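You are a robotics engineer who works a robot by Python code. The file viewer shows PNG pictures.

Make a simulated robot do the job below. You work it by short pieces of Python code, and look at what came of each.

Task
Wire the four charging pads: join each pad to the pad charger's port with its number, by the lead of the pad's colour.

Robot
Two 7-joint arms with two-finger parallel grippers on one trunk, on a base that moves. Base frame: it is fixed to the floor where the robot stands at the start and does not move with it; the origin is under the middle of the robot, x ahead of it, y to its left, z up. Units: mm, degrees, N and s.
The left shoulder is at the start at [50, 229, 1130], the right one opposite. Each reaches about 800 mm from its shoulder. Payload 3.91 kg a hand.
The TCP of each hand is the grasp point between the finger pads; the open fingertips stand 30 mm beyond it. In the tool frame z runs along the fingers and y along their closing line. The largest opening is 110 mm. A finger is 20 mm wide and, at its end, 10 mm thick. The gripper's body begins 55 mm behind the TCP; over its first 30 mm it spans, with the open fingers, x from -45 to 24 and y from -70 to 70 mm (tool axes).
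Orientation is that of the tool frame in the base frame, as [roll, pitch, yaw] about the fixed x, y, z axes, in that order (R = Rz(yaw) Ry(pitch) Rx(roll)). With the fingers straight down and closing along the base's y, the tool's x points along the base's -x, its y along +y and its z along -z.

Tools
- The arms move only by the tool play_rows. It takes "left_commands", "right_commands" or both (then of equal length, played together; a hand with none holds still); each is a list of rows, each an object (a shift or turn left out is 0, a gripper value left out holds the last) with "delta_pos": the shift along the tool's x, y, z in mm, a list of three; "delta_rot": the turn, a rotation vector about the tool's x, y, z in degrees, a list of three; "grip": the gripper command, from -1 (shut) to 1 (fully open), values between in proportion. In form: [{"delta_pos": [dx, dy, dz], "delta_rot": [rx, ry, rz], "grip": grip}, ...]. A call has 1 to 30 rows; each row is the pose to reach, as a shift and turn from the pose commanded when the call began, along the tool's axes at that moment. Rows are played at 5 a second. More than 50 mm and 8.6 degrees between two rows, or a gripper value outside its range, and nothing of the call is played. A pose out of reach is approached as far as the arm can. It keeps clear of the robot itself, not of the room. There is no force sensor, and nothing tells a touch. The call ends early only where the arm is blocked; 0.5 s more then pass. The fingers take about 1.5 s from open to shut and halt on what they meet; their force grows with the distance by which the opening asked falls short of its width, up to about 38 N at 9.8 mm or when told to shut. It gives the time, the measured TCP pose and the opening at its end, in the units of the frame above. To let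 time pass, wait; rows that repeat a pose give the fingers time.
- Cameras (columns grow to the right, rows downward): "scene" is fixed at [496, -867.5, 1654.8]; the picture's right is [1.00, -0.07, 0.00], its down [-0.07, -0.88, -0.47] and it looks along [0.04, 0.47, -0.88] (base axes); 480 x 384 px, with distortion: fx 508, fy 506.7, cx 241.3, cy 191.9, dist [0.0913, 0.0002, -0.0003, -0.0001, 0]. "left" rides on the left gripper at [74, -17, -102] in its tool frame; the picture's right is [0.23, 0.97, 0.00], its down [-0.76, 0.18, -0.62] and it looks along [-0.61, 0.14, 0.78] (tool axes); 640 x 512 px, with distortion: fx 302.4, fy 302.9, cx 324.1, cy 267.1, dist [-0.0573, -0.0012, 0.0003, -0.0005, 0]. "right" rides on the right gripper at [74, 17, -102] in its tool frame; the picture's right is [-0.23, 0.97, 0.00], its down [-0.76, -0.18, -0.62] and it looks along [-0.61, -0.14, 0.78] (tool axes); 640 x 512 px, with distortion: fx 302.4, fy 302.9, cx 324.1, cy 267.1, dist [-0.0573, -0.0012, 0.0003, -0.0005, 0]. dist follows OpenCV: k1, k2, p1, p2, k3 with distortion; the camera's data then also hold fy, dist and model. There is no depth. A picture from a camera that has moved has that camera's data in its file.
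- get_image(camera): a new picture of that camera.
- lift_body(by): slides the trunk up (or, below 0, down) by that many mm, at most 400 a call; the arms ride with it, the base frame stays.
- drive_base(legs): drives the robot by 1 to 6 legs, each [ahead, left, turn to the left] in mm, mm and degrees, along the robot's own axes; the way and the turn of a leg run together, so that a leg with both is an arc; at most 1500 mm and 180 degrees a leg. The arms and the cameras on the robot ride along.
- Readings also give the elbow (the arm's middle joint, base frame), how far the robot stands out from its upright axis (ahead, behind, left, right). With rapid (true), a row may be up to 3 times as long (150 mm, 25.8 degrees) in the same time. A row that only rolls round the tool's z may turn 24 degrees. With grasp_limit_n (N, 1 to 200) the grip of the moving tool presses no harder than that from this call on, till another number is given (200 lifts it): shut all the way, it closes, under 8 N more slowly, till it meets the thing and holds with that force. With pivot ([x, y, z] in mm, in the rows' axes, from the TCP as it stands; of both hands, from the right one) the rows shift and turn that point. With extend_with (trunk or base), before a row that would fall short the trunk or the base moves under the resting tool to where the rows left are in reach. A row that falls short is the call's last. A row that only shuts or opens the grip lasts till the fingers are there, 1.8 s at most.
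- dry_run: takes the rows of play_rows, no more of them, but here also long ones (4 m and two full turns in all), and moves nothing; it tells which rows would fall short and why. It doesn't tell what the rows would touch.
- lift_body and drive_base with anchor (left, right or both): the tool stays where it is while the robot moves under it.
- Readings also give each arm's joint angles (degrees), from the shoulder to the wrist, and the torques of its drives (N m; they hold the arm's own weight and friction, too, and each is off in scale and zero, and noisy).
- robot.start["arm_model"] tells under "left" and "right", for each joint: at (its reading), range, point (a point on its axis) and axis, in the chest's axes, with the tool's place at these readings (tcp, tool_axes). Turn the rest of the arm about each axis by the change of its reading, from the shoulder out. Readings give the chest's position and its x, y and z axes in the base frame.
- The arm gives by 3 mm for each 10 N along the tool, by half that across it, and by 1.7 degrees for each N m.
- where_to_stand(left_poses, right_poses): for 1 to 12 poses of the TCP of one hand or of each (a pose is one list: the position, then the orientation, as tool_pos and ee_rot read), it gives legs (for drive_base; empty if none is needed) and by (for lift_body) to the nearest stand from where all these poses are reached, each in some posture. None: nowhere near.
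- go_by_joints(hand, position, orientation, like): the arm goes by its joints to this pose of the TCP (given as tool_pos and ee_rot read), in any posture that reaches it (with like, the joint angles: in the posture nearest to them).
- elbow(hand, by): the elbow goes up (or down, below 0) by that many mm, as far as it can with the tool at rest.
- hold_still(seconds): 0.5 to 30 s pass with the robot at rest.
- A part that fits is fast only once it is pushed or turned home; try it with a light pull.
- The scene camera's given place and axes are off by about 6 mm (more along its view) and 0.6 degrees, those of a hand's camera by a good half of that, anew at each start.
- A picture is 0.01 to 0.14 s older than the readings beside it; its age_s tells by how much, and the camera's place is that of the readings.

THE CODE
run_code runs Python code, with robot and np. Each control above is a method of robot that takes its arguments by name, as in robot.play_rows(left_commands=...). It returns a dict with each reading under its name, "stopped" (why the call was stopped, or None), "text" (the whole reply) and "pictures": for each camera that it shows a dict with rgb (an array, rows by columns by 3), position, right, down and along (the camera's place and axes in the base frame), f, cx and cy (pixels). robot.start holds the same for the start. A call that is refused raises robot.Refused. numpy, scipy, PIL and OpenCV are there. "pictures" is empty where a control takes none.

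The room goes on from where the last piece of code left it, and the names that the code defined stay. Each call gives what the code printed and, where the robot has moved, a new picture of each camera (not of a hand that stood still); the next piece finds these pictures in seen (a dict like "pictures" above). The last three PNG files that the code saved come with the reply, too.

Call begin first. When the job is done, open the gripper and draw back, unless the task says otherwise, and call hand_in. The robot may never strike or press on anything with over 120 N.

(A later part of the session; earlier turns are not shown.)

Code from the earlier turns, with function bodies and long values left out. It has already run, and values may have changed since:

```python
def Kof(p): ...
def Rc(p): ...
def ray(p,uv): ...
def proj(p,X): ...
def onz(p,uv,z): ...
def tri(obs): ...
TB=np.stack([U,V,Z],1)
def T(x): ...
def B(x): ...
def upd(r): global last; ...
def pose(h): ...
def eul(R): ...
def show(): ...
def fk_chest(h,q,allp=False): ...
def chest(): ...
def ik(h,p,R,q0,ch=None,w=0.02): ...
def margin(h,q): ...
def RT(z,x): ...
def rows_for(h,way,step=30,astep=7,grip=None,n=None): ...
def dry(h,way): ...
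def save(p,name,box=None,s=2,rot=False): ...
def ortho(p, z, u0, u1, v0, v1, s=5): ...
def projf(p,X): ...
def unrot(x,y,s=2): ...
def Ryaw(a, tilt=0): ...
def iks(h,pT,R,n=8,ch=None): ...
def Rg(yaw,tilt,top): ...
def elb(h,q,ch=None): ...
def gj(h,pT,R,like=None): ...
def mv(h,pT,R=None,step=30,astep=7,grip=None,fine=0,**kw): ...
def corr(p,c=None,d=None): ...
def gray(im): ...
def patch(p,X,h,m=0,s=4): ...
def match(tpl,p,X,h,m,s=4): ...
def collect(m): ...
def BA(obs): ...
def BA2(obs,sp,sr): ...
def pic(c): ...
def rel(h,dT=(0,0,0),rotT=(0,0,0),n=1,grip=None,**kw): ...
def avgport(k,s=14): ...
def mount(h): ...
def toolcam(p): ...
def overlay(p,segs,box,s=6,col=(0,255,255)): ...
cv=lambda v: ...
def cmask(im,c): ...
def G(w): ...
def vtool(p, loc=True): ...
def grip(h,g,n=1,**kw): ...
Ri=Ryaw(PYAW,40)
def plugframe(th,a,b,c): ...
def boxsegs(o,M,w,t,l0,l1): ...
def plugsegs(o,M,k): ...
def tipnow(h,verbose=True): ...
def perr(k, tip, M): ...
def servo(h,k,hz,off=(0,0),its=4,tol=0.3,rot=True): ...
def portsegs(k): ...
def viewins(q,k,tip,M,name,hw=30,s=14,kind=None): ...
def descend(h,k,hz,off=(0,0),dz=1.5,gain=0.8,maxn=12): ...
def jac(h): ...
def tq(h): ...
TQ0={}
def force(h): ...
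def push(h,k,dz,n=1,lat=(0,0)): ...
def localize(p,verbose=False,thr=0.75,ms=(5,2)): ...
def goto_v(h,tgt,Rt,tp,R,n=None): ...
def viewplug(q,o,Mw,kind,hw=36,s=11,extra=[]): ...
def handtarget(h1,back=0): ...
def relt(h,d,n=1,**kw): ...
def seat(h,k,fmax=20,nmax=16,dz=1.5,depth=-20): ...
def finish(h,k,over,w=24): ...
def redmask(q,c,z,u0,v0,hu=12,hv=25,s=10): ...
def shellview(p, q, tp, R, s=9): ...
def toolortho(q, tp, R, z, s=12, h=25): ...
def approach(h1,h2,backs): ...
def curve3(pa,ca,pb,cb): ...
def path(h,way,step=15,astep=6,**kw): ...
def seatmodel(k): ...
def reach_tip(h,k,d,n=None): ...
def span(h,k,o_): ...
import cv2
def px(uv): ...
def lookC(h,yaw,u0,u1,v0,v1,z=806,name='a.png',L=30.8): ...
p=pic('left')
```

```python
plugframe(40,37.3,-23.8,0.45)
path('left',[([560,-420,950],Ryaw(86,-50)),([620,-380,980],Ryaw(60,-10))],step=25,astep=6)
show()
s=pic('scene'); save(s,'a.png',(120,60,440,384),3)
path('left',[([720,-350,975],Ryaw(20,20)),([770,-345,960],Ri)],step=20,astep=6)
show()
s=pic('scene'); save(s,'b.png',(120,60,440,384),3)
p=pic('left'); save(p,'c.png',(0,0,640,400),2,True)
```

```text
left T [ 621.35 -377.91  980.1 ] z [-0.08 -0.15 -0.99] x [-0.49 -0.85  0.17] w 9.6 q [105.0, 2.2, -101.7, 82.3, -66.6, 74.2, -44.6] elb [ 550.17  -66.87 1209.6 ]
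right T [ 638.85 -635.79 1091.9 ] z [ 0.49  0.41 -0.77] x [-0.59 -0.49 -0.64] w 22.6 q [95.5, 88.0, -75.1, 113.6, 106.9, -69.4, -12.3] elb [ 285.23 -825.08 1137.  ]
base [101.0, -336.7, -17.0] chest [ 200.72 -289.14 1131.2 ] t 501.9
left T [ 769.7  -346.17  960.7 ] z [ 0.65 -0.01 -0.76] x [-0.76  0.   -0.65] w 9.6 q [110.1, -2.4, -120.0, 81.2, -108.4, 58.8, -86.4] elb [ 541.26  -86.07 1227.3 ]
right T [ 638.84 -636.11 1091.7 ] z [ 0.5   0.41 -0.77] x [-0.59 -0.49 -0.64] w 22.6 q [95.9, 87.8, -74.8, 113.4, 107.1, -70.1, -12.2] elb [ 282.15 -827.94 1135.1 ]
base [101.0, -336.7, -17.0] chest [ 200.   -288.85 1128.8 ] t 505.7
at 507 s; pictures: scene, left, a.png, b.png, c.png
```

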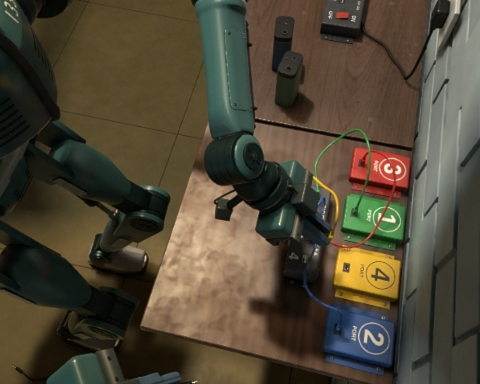

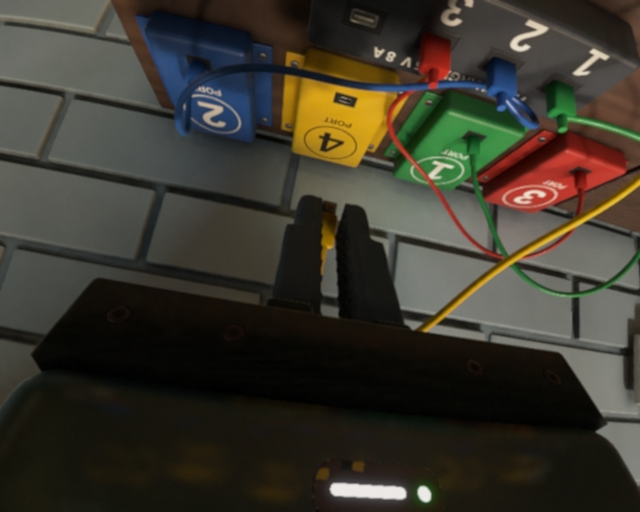

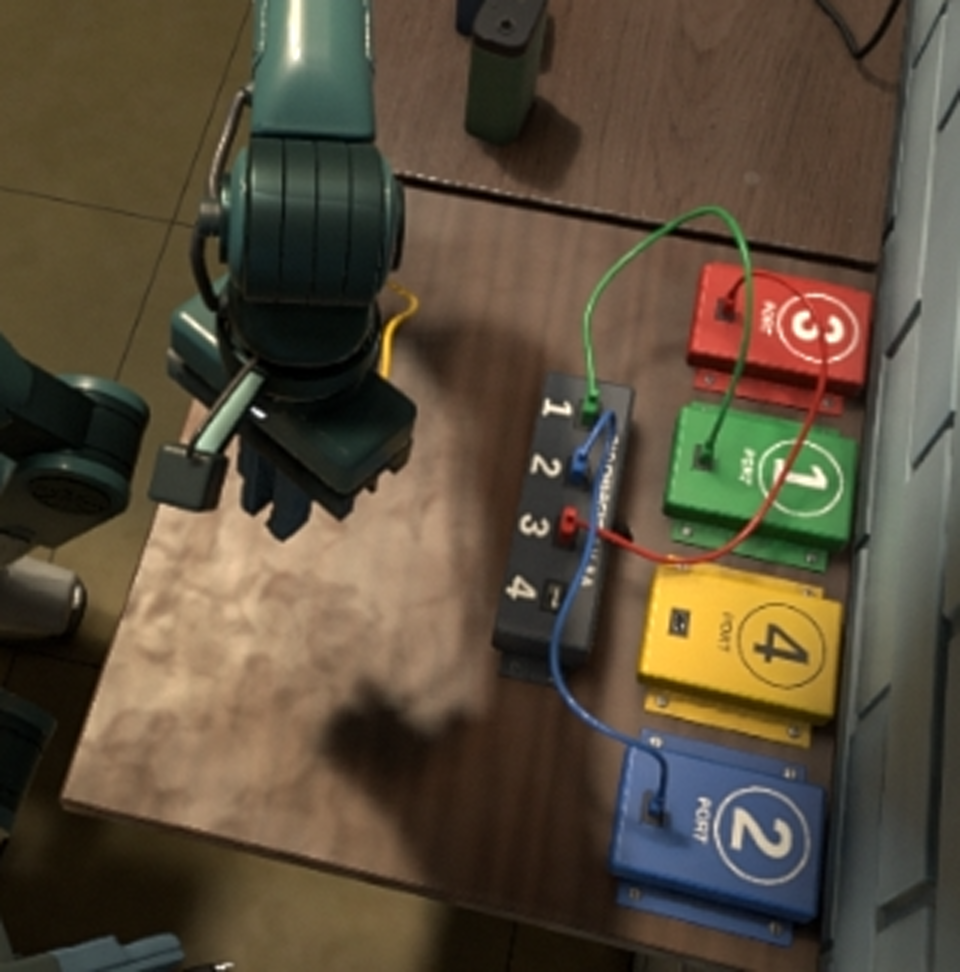

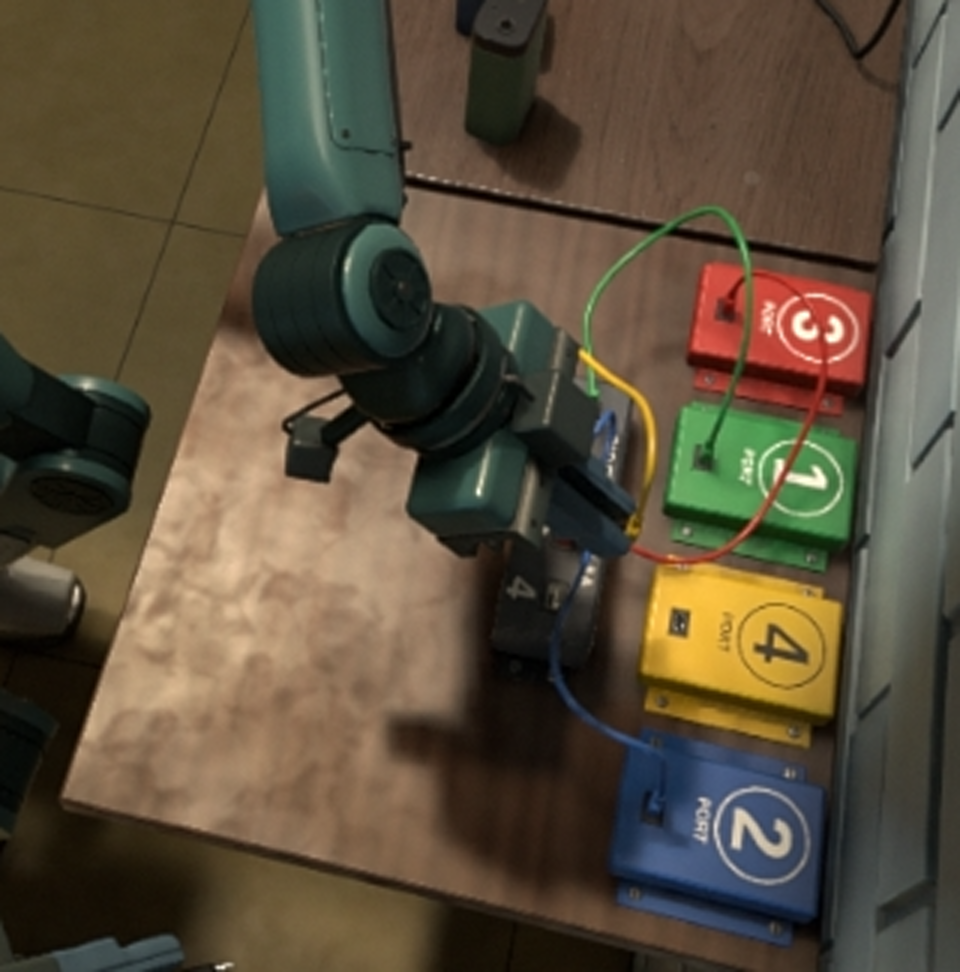

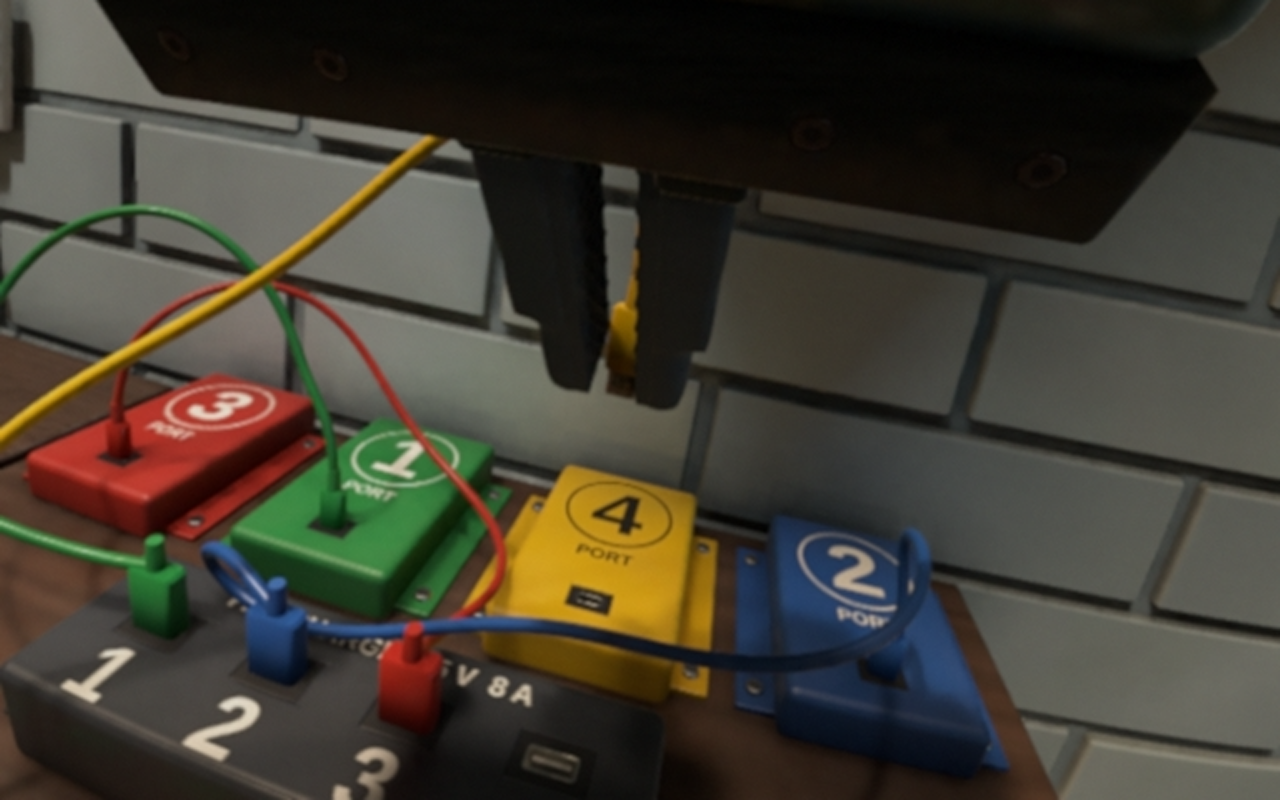

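```python
TQ0.pop('left',None)
mv('left',[815,-343.5,925],Ri,step=15)
mv('left',[815,-343.5,882],Ri,step=12)
show()
tip,M,p,q,n=tipnow('left')
print(perr('y',tip,M),n)
save(p,'b.png',(0,0,640,400),2,True)
r=viewplug(q,tip,M,'C',hw=30,s=10)
print(type(r))
s=pic('scene'); save(s,'c.png',(120,60,440,384),3)
```

```text
left T [ 816.37 -344.48  883.4 ] z [ 0.65 -0.01 -0.76] x [-0.76  0.01 -0.65] w 9.6 q [97.8, -7.2, -124.4, 64.3, -111.7, 51.8, -91.7] elb [ 550.51 -111.25 1158.7 ]
right T [ 638.87 -636.2  1091.7 ] z [ 0.49  0.41 -0.77] x [-0.59 -0.49 -0.64] w 22.6 q [95.9, 87.8, -74.8, 113.4, 107.1, -70.1, -12.2] elb [ 282.15 -827.94 1135.1 ]
base [101.0, -336.7, -17.0] chest [ 200.   -288.85 1128.8 ] t 512.0
(array([ 2.01, -3.51, 16.66]), array([-0.  ,  0.02,  0.07])) 9
<class 'numpy.ndarray'>
at 513 s; pictures: scene, left, b.png, c.png
```

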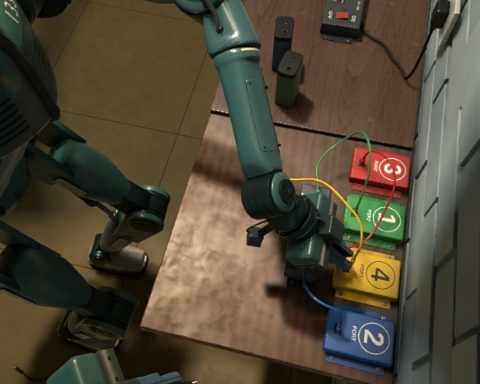

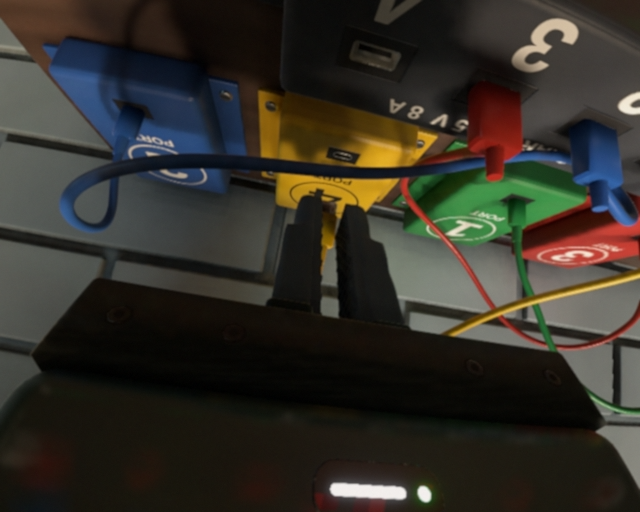

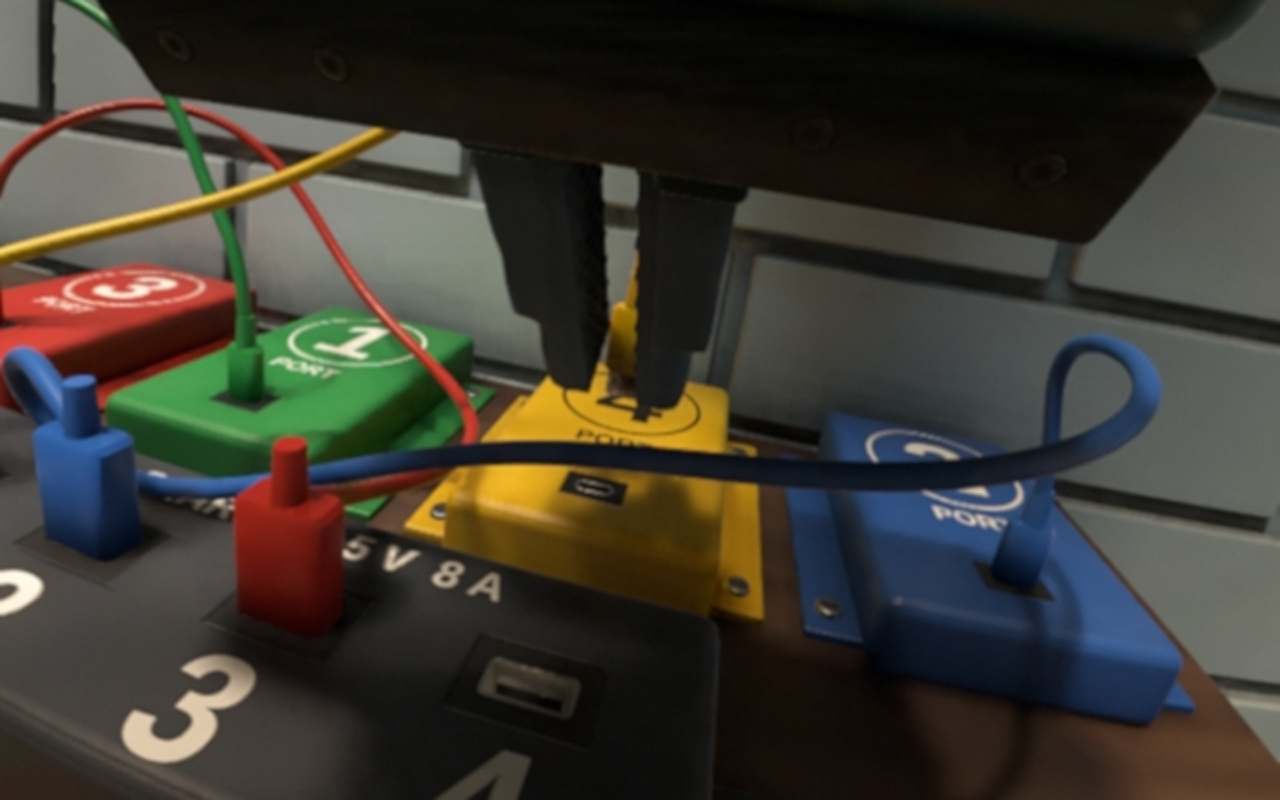

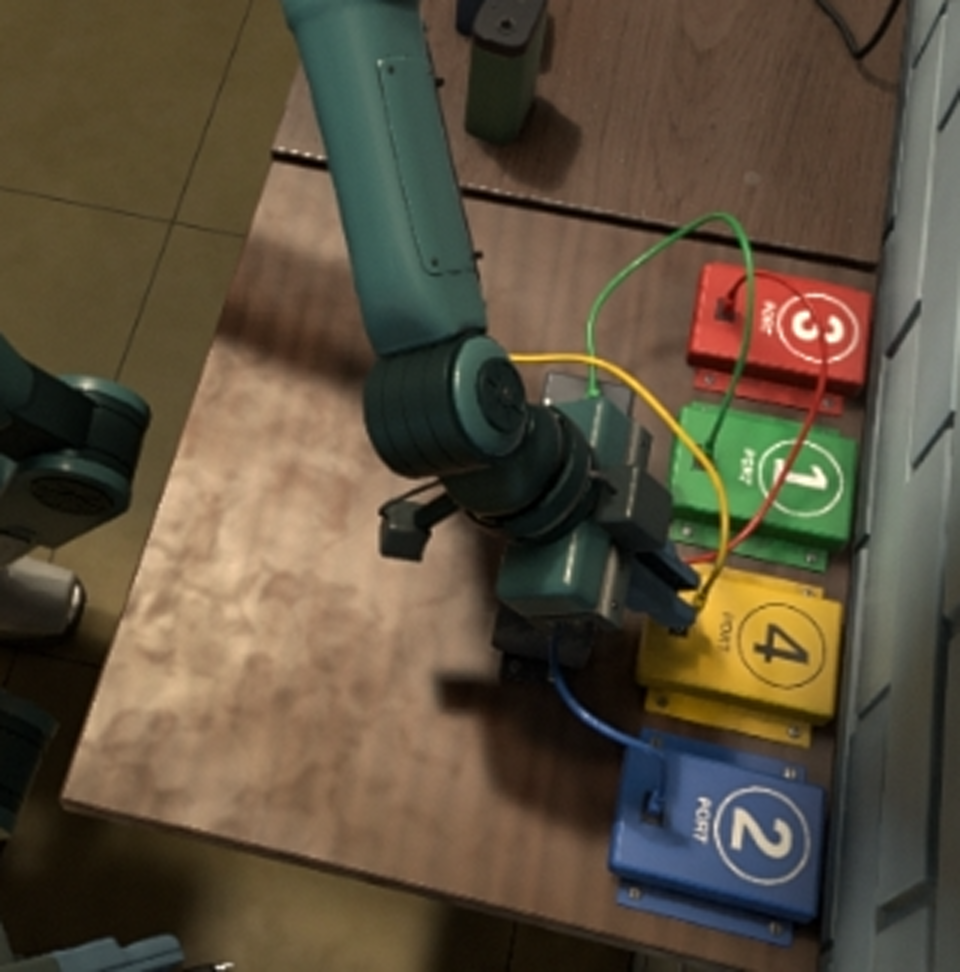

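```python
q,d,n=localize(p,True); print(d,n)
viewins(q,'y',tip,M,'a.png',hw=60,s=5)
save(viewplug(q,tip,M,'C',hw=30,s=10),'b.png',None,1)
```

```text
loc ['d3', '5V', '8A', 'gP', 'rP', 'bP', 'gD', 'rD', 'yS'] [ 0.92 -1.41  0.12] [-0.03 -0.25 -0.05]
[-1.55  0.04  0.67 -0.03 -0.25 -0.05] 9
at 513 s; pictures: a.png, b.png
```

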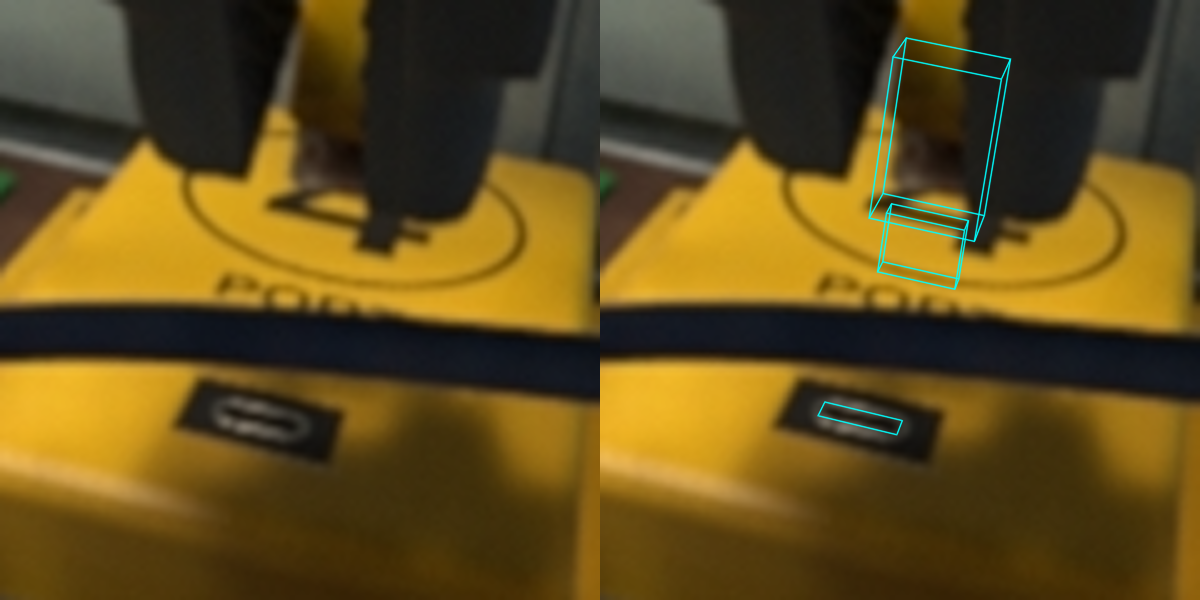

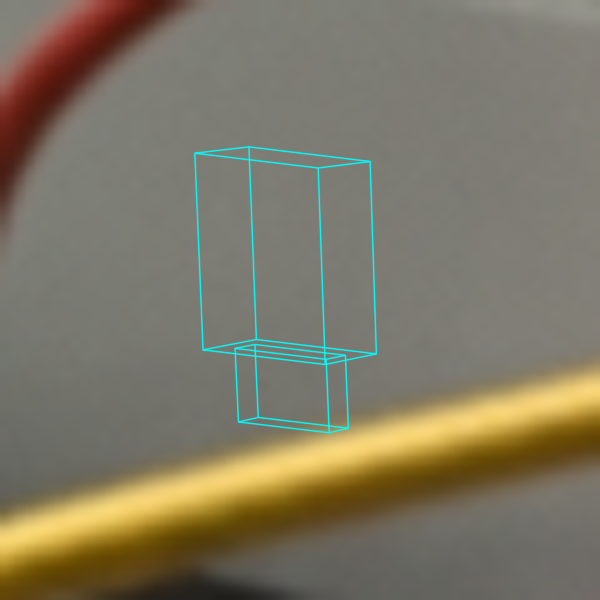

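```python
tipo,tipM=plugframe(40,37.3,-23.8,0.45)
print(tipo)
tip,M,p,q,n=tipnow('left')
print(perr('y',tip,M),n)
save(viewplug(q,B(tip),TB@M,'C',hw=30,s=14),'b.png',None,1)
viewins(q,'y',tip,M,'a.png',hw=60,s=5)
```

```text
[ 5.74  0.45 43.87]
(array([ 2.33, -3.01, 21.5 ]), array([-0.01,  0.  ,  0.07])) 9
at 513 s; pictures: b.png, a.png
```

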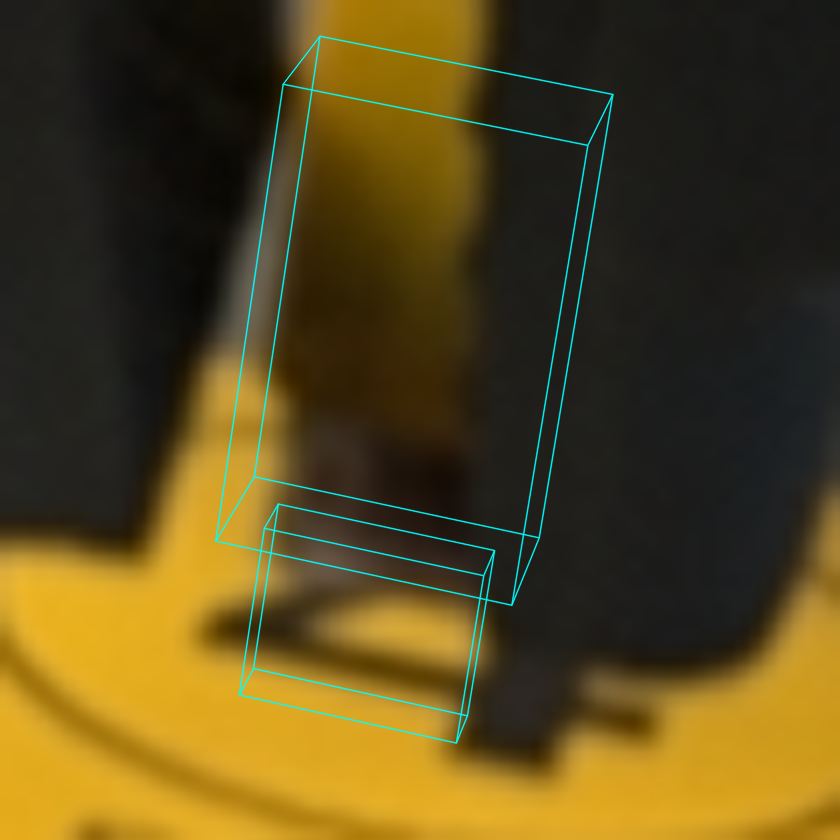

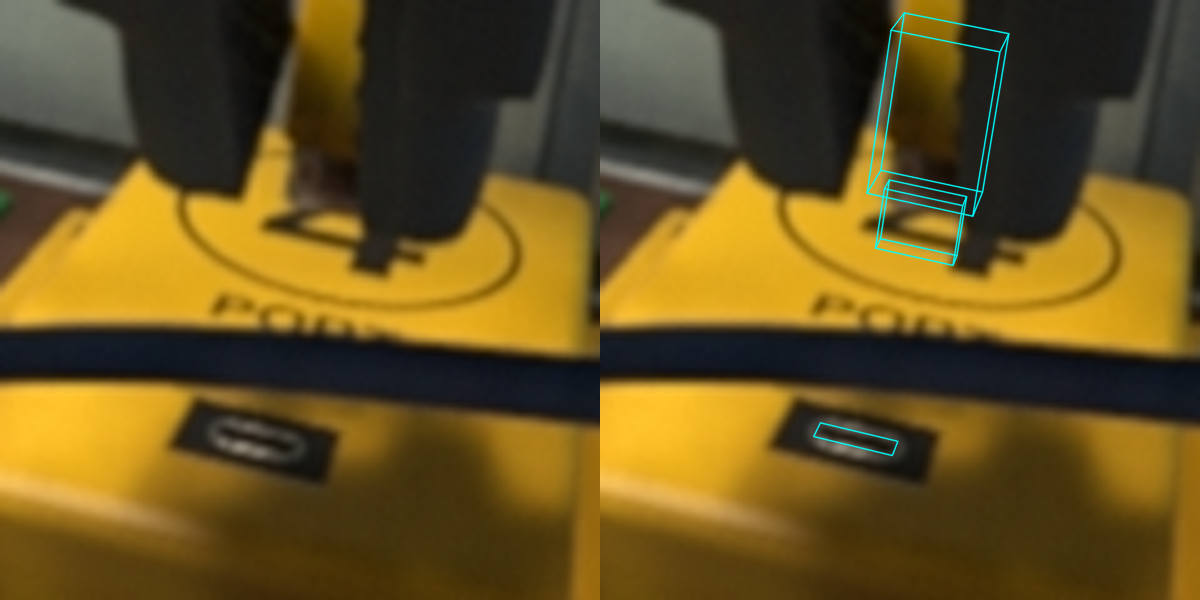

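```python
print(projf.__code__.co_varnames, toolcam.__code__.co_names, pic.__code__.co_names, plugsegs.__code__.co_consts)
print(toolcam(p))
print('tip px',projf(q,B(tip)))
tpb,Rb=pose('left')[:2]
print('raw tip px',projf(p,tpb+Rb@tipo))
for pt in ([10,-5,30],[10,5,30],[-10,-5,30],[-10,5,30],[0,0,0]): print(pt,projf(p,tpb+Rb@np.array(pt,float)))
save(p,'a.png',(290,170,370,250),12)
```

```text
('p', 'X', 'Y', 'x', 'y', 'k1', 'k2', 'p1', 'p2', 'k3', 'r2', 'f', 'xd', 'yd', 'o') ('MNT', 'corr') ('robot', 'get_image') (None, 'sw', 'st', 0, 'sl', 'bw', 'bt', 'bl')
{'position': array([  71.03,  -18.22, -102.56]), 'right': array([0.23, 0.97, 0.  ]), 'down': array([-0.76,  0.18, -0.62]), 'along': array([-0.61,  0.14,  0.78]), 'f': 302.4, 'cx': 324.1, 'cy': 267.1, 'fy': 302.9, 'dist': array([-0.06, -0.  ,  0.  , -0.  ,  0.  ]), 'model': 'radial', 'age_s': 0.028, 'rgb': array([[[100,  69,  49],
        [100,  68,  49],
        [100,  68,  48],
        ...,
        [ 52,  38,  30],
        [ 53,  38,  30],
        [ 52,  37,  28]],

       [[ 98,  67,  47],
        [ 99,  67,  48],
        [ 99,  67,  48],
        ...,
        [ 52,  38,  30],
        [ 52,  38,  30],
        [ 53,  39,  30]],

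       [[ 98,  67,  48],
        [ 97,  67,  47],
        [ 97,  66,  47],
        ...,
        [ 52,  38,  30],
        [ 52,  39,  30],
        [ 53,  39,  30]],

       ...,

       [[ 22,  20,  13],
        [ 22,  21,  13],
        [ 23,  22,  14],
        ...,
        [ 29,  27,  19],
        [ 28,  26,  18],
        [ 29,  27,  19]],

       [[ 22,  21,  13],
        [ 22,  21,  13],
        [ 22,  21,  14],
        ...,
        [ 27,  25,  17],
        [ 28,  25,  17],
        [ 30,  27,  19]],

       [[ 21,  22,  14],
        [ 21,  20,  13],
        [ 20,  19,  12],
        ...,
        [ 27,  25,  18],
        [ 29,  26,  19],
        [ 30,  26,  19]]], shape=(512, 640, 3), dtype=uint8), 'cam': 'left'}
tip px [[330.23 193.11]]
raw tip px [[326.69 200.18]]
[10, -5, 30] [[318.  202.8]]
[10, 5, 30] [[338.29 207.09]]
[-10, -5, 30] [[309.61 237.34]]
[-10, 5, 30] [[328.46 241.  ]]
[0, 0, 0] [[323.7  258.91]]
at 513 s; pictures: a.png
```

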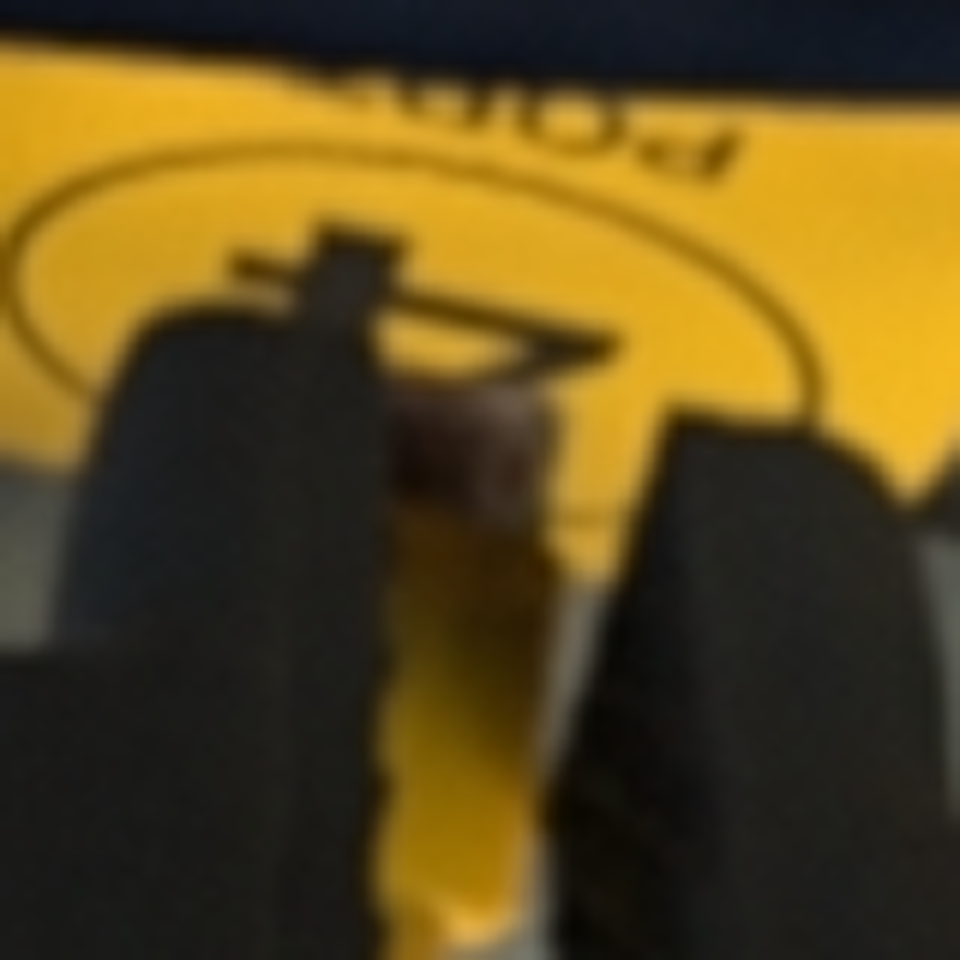

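```python
mv('left',[805,-343.5,935],Ri,step=15)
path('left',[([770,-345,965],Ri),([720,-350,975],Ryaw(20,20)),([640,-390,960],Ryaw(60,-10)),([615,-415,880],Ryaw(90,-50))],step=25,astep=6)
show()
s=pic('scene'); save(s,'c.png',(120,60,440,384),3)
```

```text
left T [ 614.53 -414.28  880.1 ] z [ 0.   -0.77 -0.64] x [ 0.   -0.64  0.77] w 9.6 q [84.4, 16.0, -106.6, 95.4, -79.6, 23.7, -22.0] elb [ 550.08    7.16 1092.7 ]
right T [ 638.81 -636.33 1091.6 ] z [ 0.49  0.41 -0.77] x [-0.59 -0.49 -0.64] w 22.6 q [95.6, 88.0, -75.0, 113.5, 107.0, -69.7, -12.3] elb [ 283.41 -828.28 1140.6 ]
base [101.0, -336.7, -17.0] chest [ 200.04 -288.31 1130.7 ] t 519.8
at 520 s; pictures: scene, left, c.png
```

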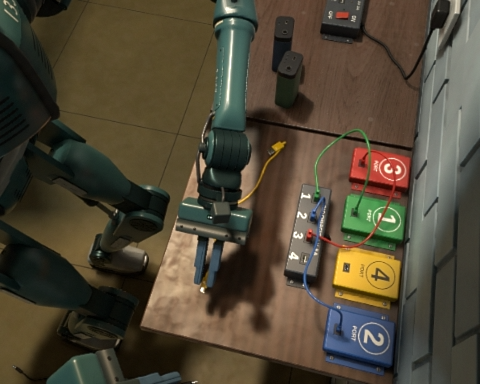

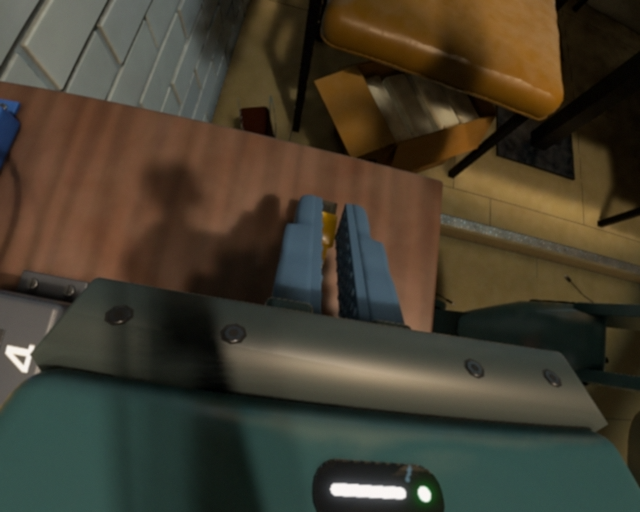

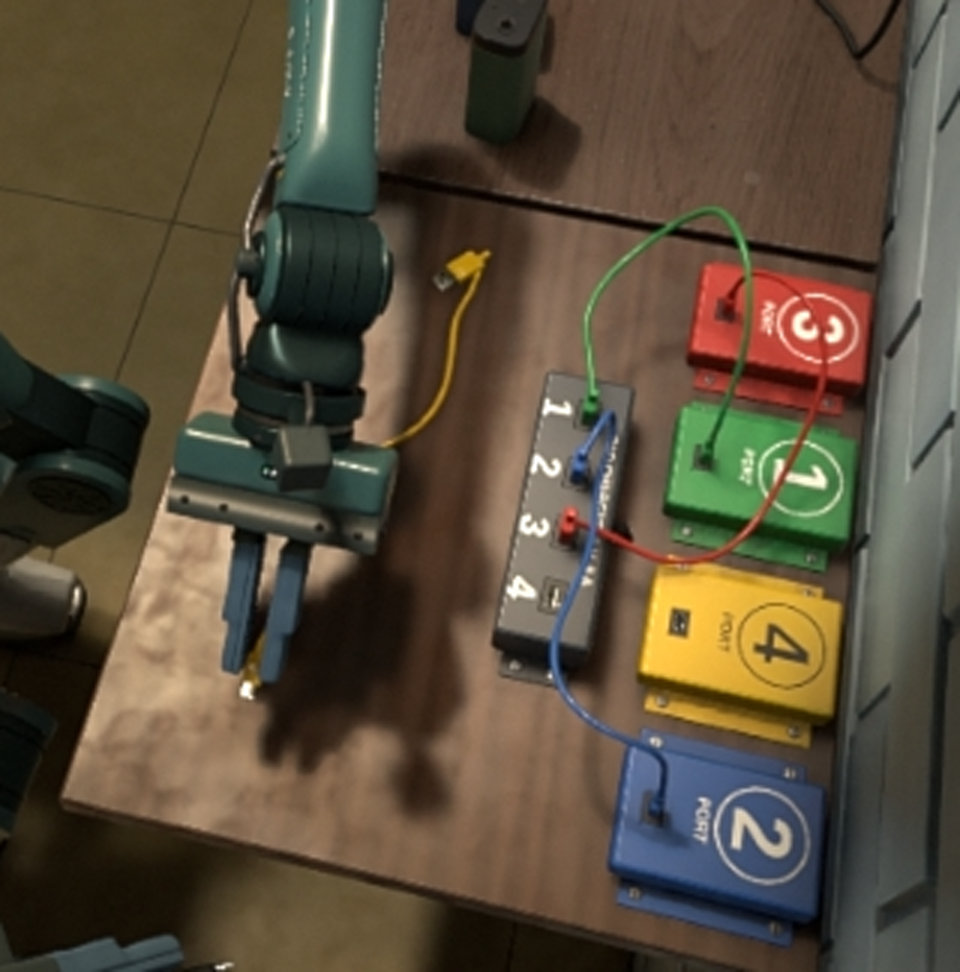

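```python
def lookC(h,yaw,z=806,name='a.png',L=30.8):
    p=corr(pic(h))
    tp=T(pose(h)[0]); print('tcp',tp)
    d=np.array([np.cos(np.radians(yaw)),np.sin(np.radians(yaw))])
    cc=tp[:2]+25*d; u0,u1,v0,v1=cc[0]-30,cc[0]+30,cc[1]-35,cc[1]+35
    im=np.ascontiguousarray(ortho(p,z,u0,u1,v0,v1,12))
    px=lambda uv:(int((v1-uv[1])*12),int((u1-uv[0])*12))
    cv2.line(im,px(tp[:2]),px(tp[:2]+45*d),(0,255,255),1)
    c=tp[:2]+L*d; nn=np.array([-d[1],d[0]])
    cv2.line(im,px(c-8*nn),px(c+8*nn),(0,255,255),1)
    save(im,name,None,1)
Rc_=Ryaw(92,-50)
mv('left',[615,-440,845],Rc_,step=12)
mv('left',[615,-440,829.8],Rc_,step=6)
lookC('left',-88,name='a.png')
grip('left',G(13),2); grip('left',G(21),2)
lookC('left',-88,name='b.png')
show()
```

```text
tcp [ 616.54 -441.44  829.4 ]
tcp [ 616.54 -441.44  829.6 ]
left T [ 616.54 -441.44  829.6 ] z [ 0.03 -0.77 -0.64] x [ 0.02 -0.64  0.77] w 20.6 q [79.9, 9.6, -110.5, 88.1, -85.1, 18.5, -18.2] elb [ 550.1   -23.99 1068.4 ]
right T [ 638.87 -636.2  1091.7 ] z [ 0.49  0.41 -0.77] x [-0.59 -0.49 -0.64] w 22.6 q [95.7, 88.0, -75.0, 113.5, 107.0, -69.7, -12.3] elb [ 283.41 -828.28 1140.6 ]
base [101.0, -336.7, -17.0] chest [ 200.14 -288.28 1130.6 ] t 523.7
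at 524 s; pictures: scene, left, a.png, b.png
```

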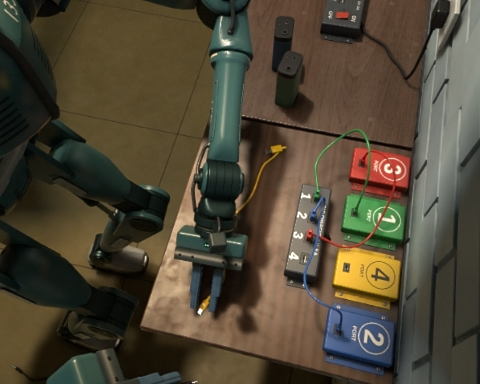

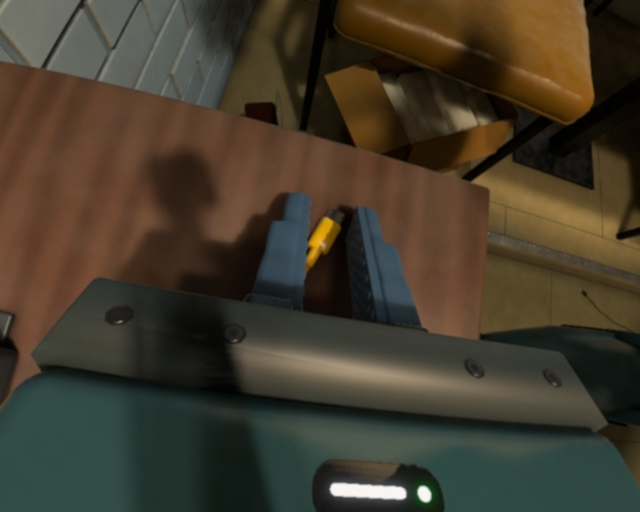

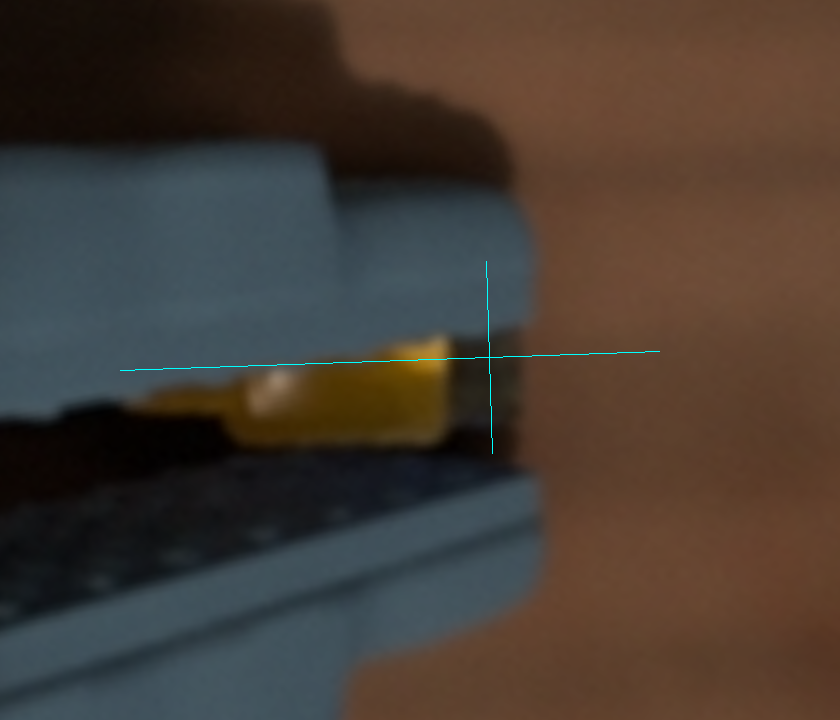

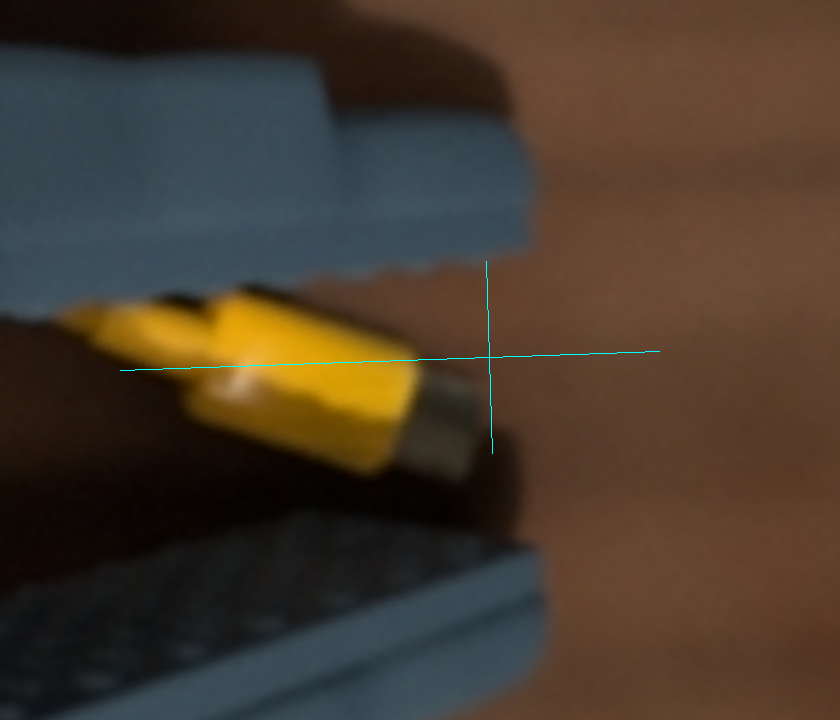

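```python
rel('left',(0,0,10),n=2,grip=G(24))
Rc_=Ryaw(70.2,-50)
mv('left',[623.0,-435.7,839],Rc_,step=8,astep=5)
lookC('left',-109.8,name='a.png')
show()
```

```text
tcp [ 622.49 -436.4   840.  ]
left T [ 622.49 -436.4   840.  ] z [-0.27 -0.72 -0.64] x [-0.22 -0.6   0.77] w 23.9 q [70.1, 7.4, -92.8, 72.4, -62.4, 48.3, -65.3] elb [ 538.37  -37.26 1024.  ]
right T [ 638.87 -636.2  1091.7 ] z [ 0.49  0.41 -0.77] x [-0.59 -0.49 -0.64] w 22.6 q [95.7, 88.0, -75.0, 113.5, 107.0, -69.7, -12.3] elb [ 283.41 -828.28 1140.6 ]
base [101.0, -336.7, -17.0] chest [ 200.14 -288.28 1130.6 ] t 525.8
at 526 s; pictures: scene, left, a.png
```

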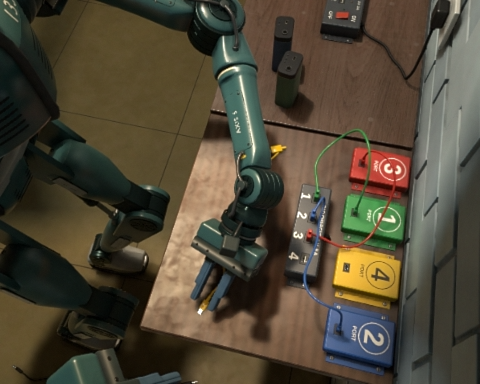

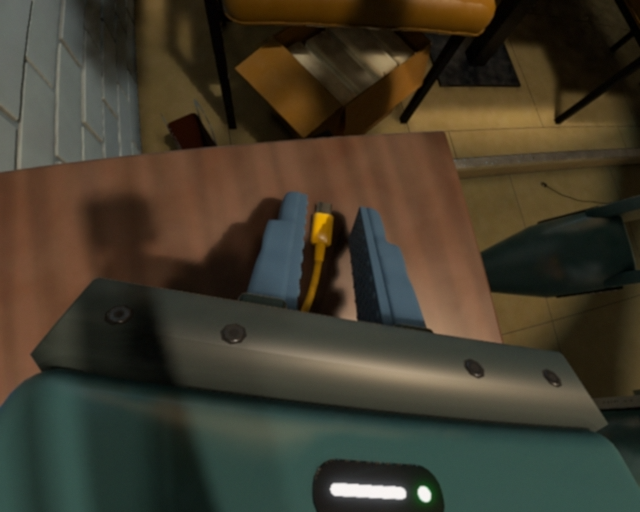

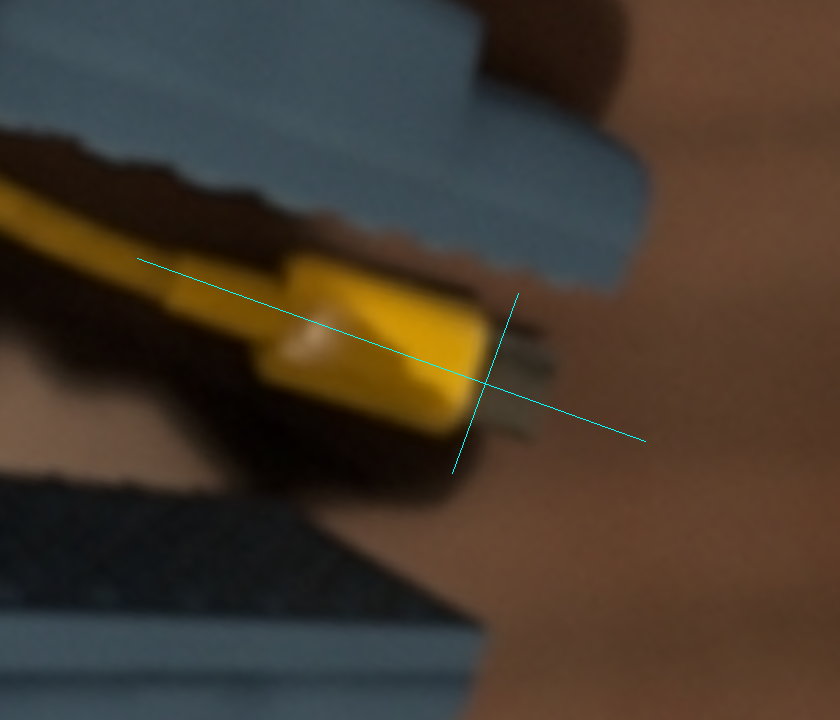

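```python
rel('left',(0.4,1.0,-10.3),n=3)
lookC('left',-109.8,name='a.png')
```

```text
tcp [ 623.41 -434.33  827.6 ]
at 527 s; pictures: scene, left, a.png
```

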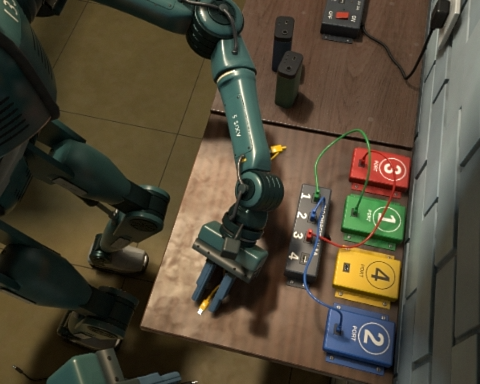

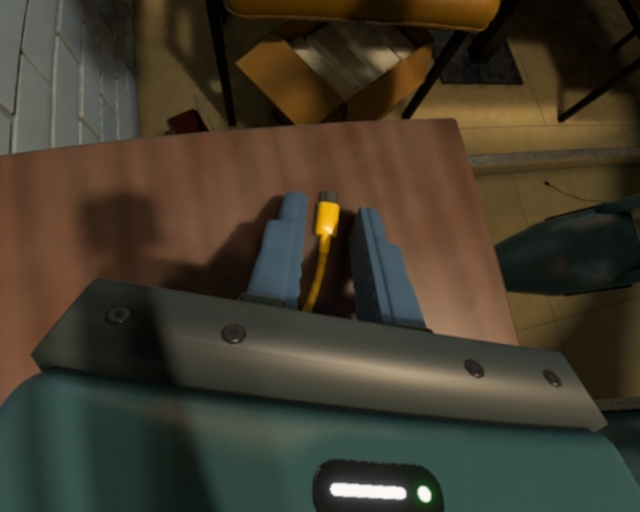

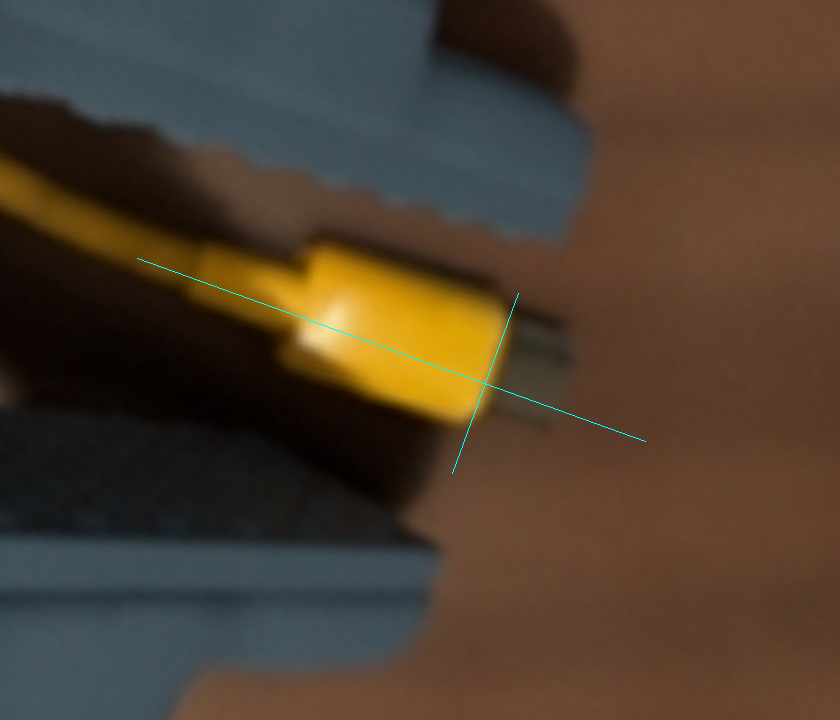

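```python
rel('left',(0.9,-0.3,1.3),n=1)
lookC('left',-109.8,name='a.png')
grip('left',G(15),2)
grip('left',-1,2)
lookC('left',-109.8,name='b.png')
show()
rel('left',(0,0,25),n=3)
p=pic('left'); save(p,'c.png',(290,170,370,250),12)
show()
```

```text
tcp [ 625.58 -435.22  828.3 ]
tcp [ 625.58 -435.22  828.3 ]
left T [ 625.58 -435.22  828.3 ] z [-0.26 -0.72 -0.64] x [-0.22 -0.6   0.77] w 9.6 q [69.0, 6.9, -92.7, 70.6, -62.4, 48.4, -66.8] elb [ 536.24  -39.82 1017.9 ]
right T [ 638.87 -636.2  1091.7 ] z [ 0.49  0.41 -0.77] x [-0.59 -0.49 -0.64] w 22.6 q [95.7, 88.0, -75.0, 113.5, 107.0, -69.7, -12.3] elb [ 283.41 -828.28 1140.6 ]
base [101.0, -336.7, -17.0] chest [ 200.14 -288.28 1130.6 ] t 529.1
left T [ 624.47 -435.36  854.5 ] z [-0.27 -0.72 -0.64] x [-0.22 -0.6   0.77] w 9.6 q [71.6, 8.0, -92.2, 73.8, -62.4, 48.9, -63.5] elb [ 544.86  -34.57 1031.  ]
right T [ 638.9 -636.3 1091.6] z [ 0.49  0.41 -0.77] x [-0.59 -0.49 -0.64] w 22.6 q [95.6, 88.0, -75.0, 113.5, 107.0, -69.7, -12.3] elb [ 283.41 -828.28 1140.6 ]
base [101.0, -336.7, -17.0] chest [ 200.14 -288.28 1130.6 ] t 530.2
at 530 s; pictures: scene, left, a.png, b.png, c.png
```

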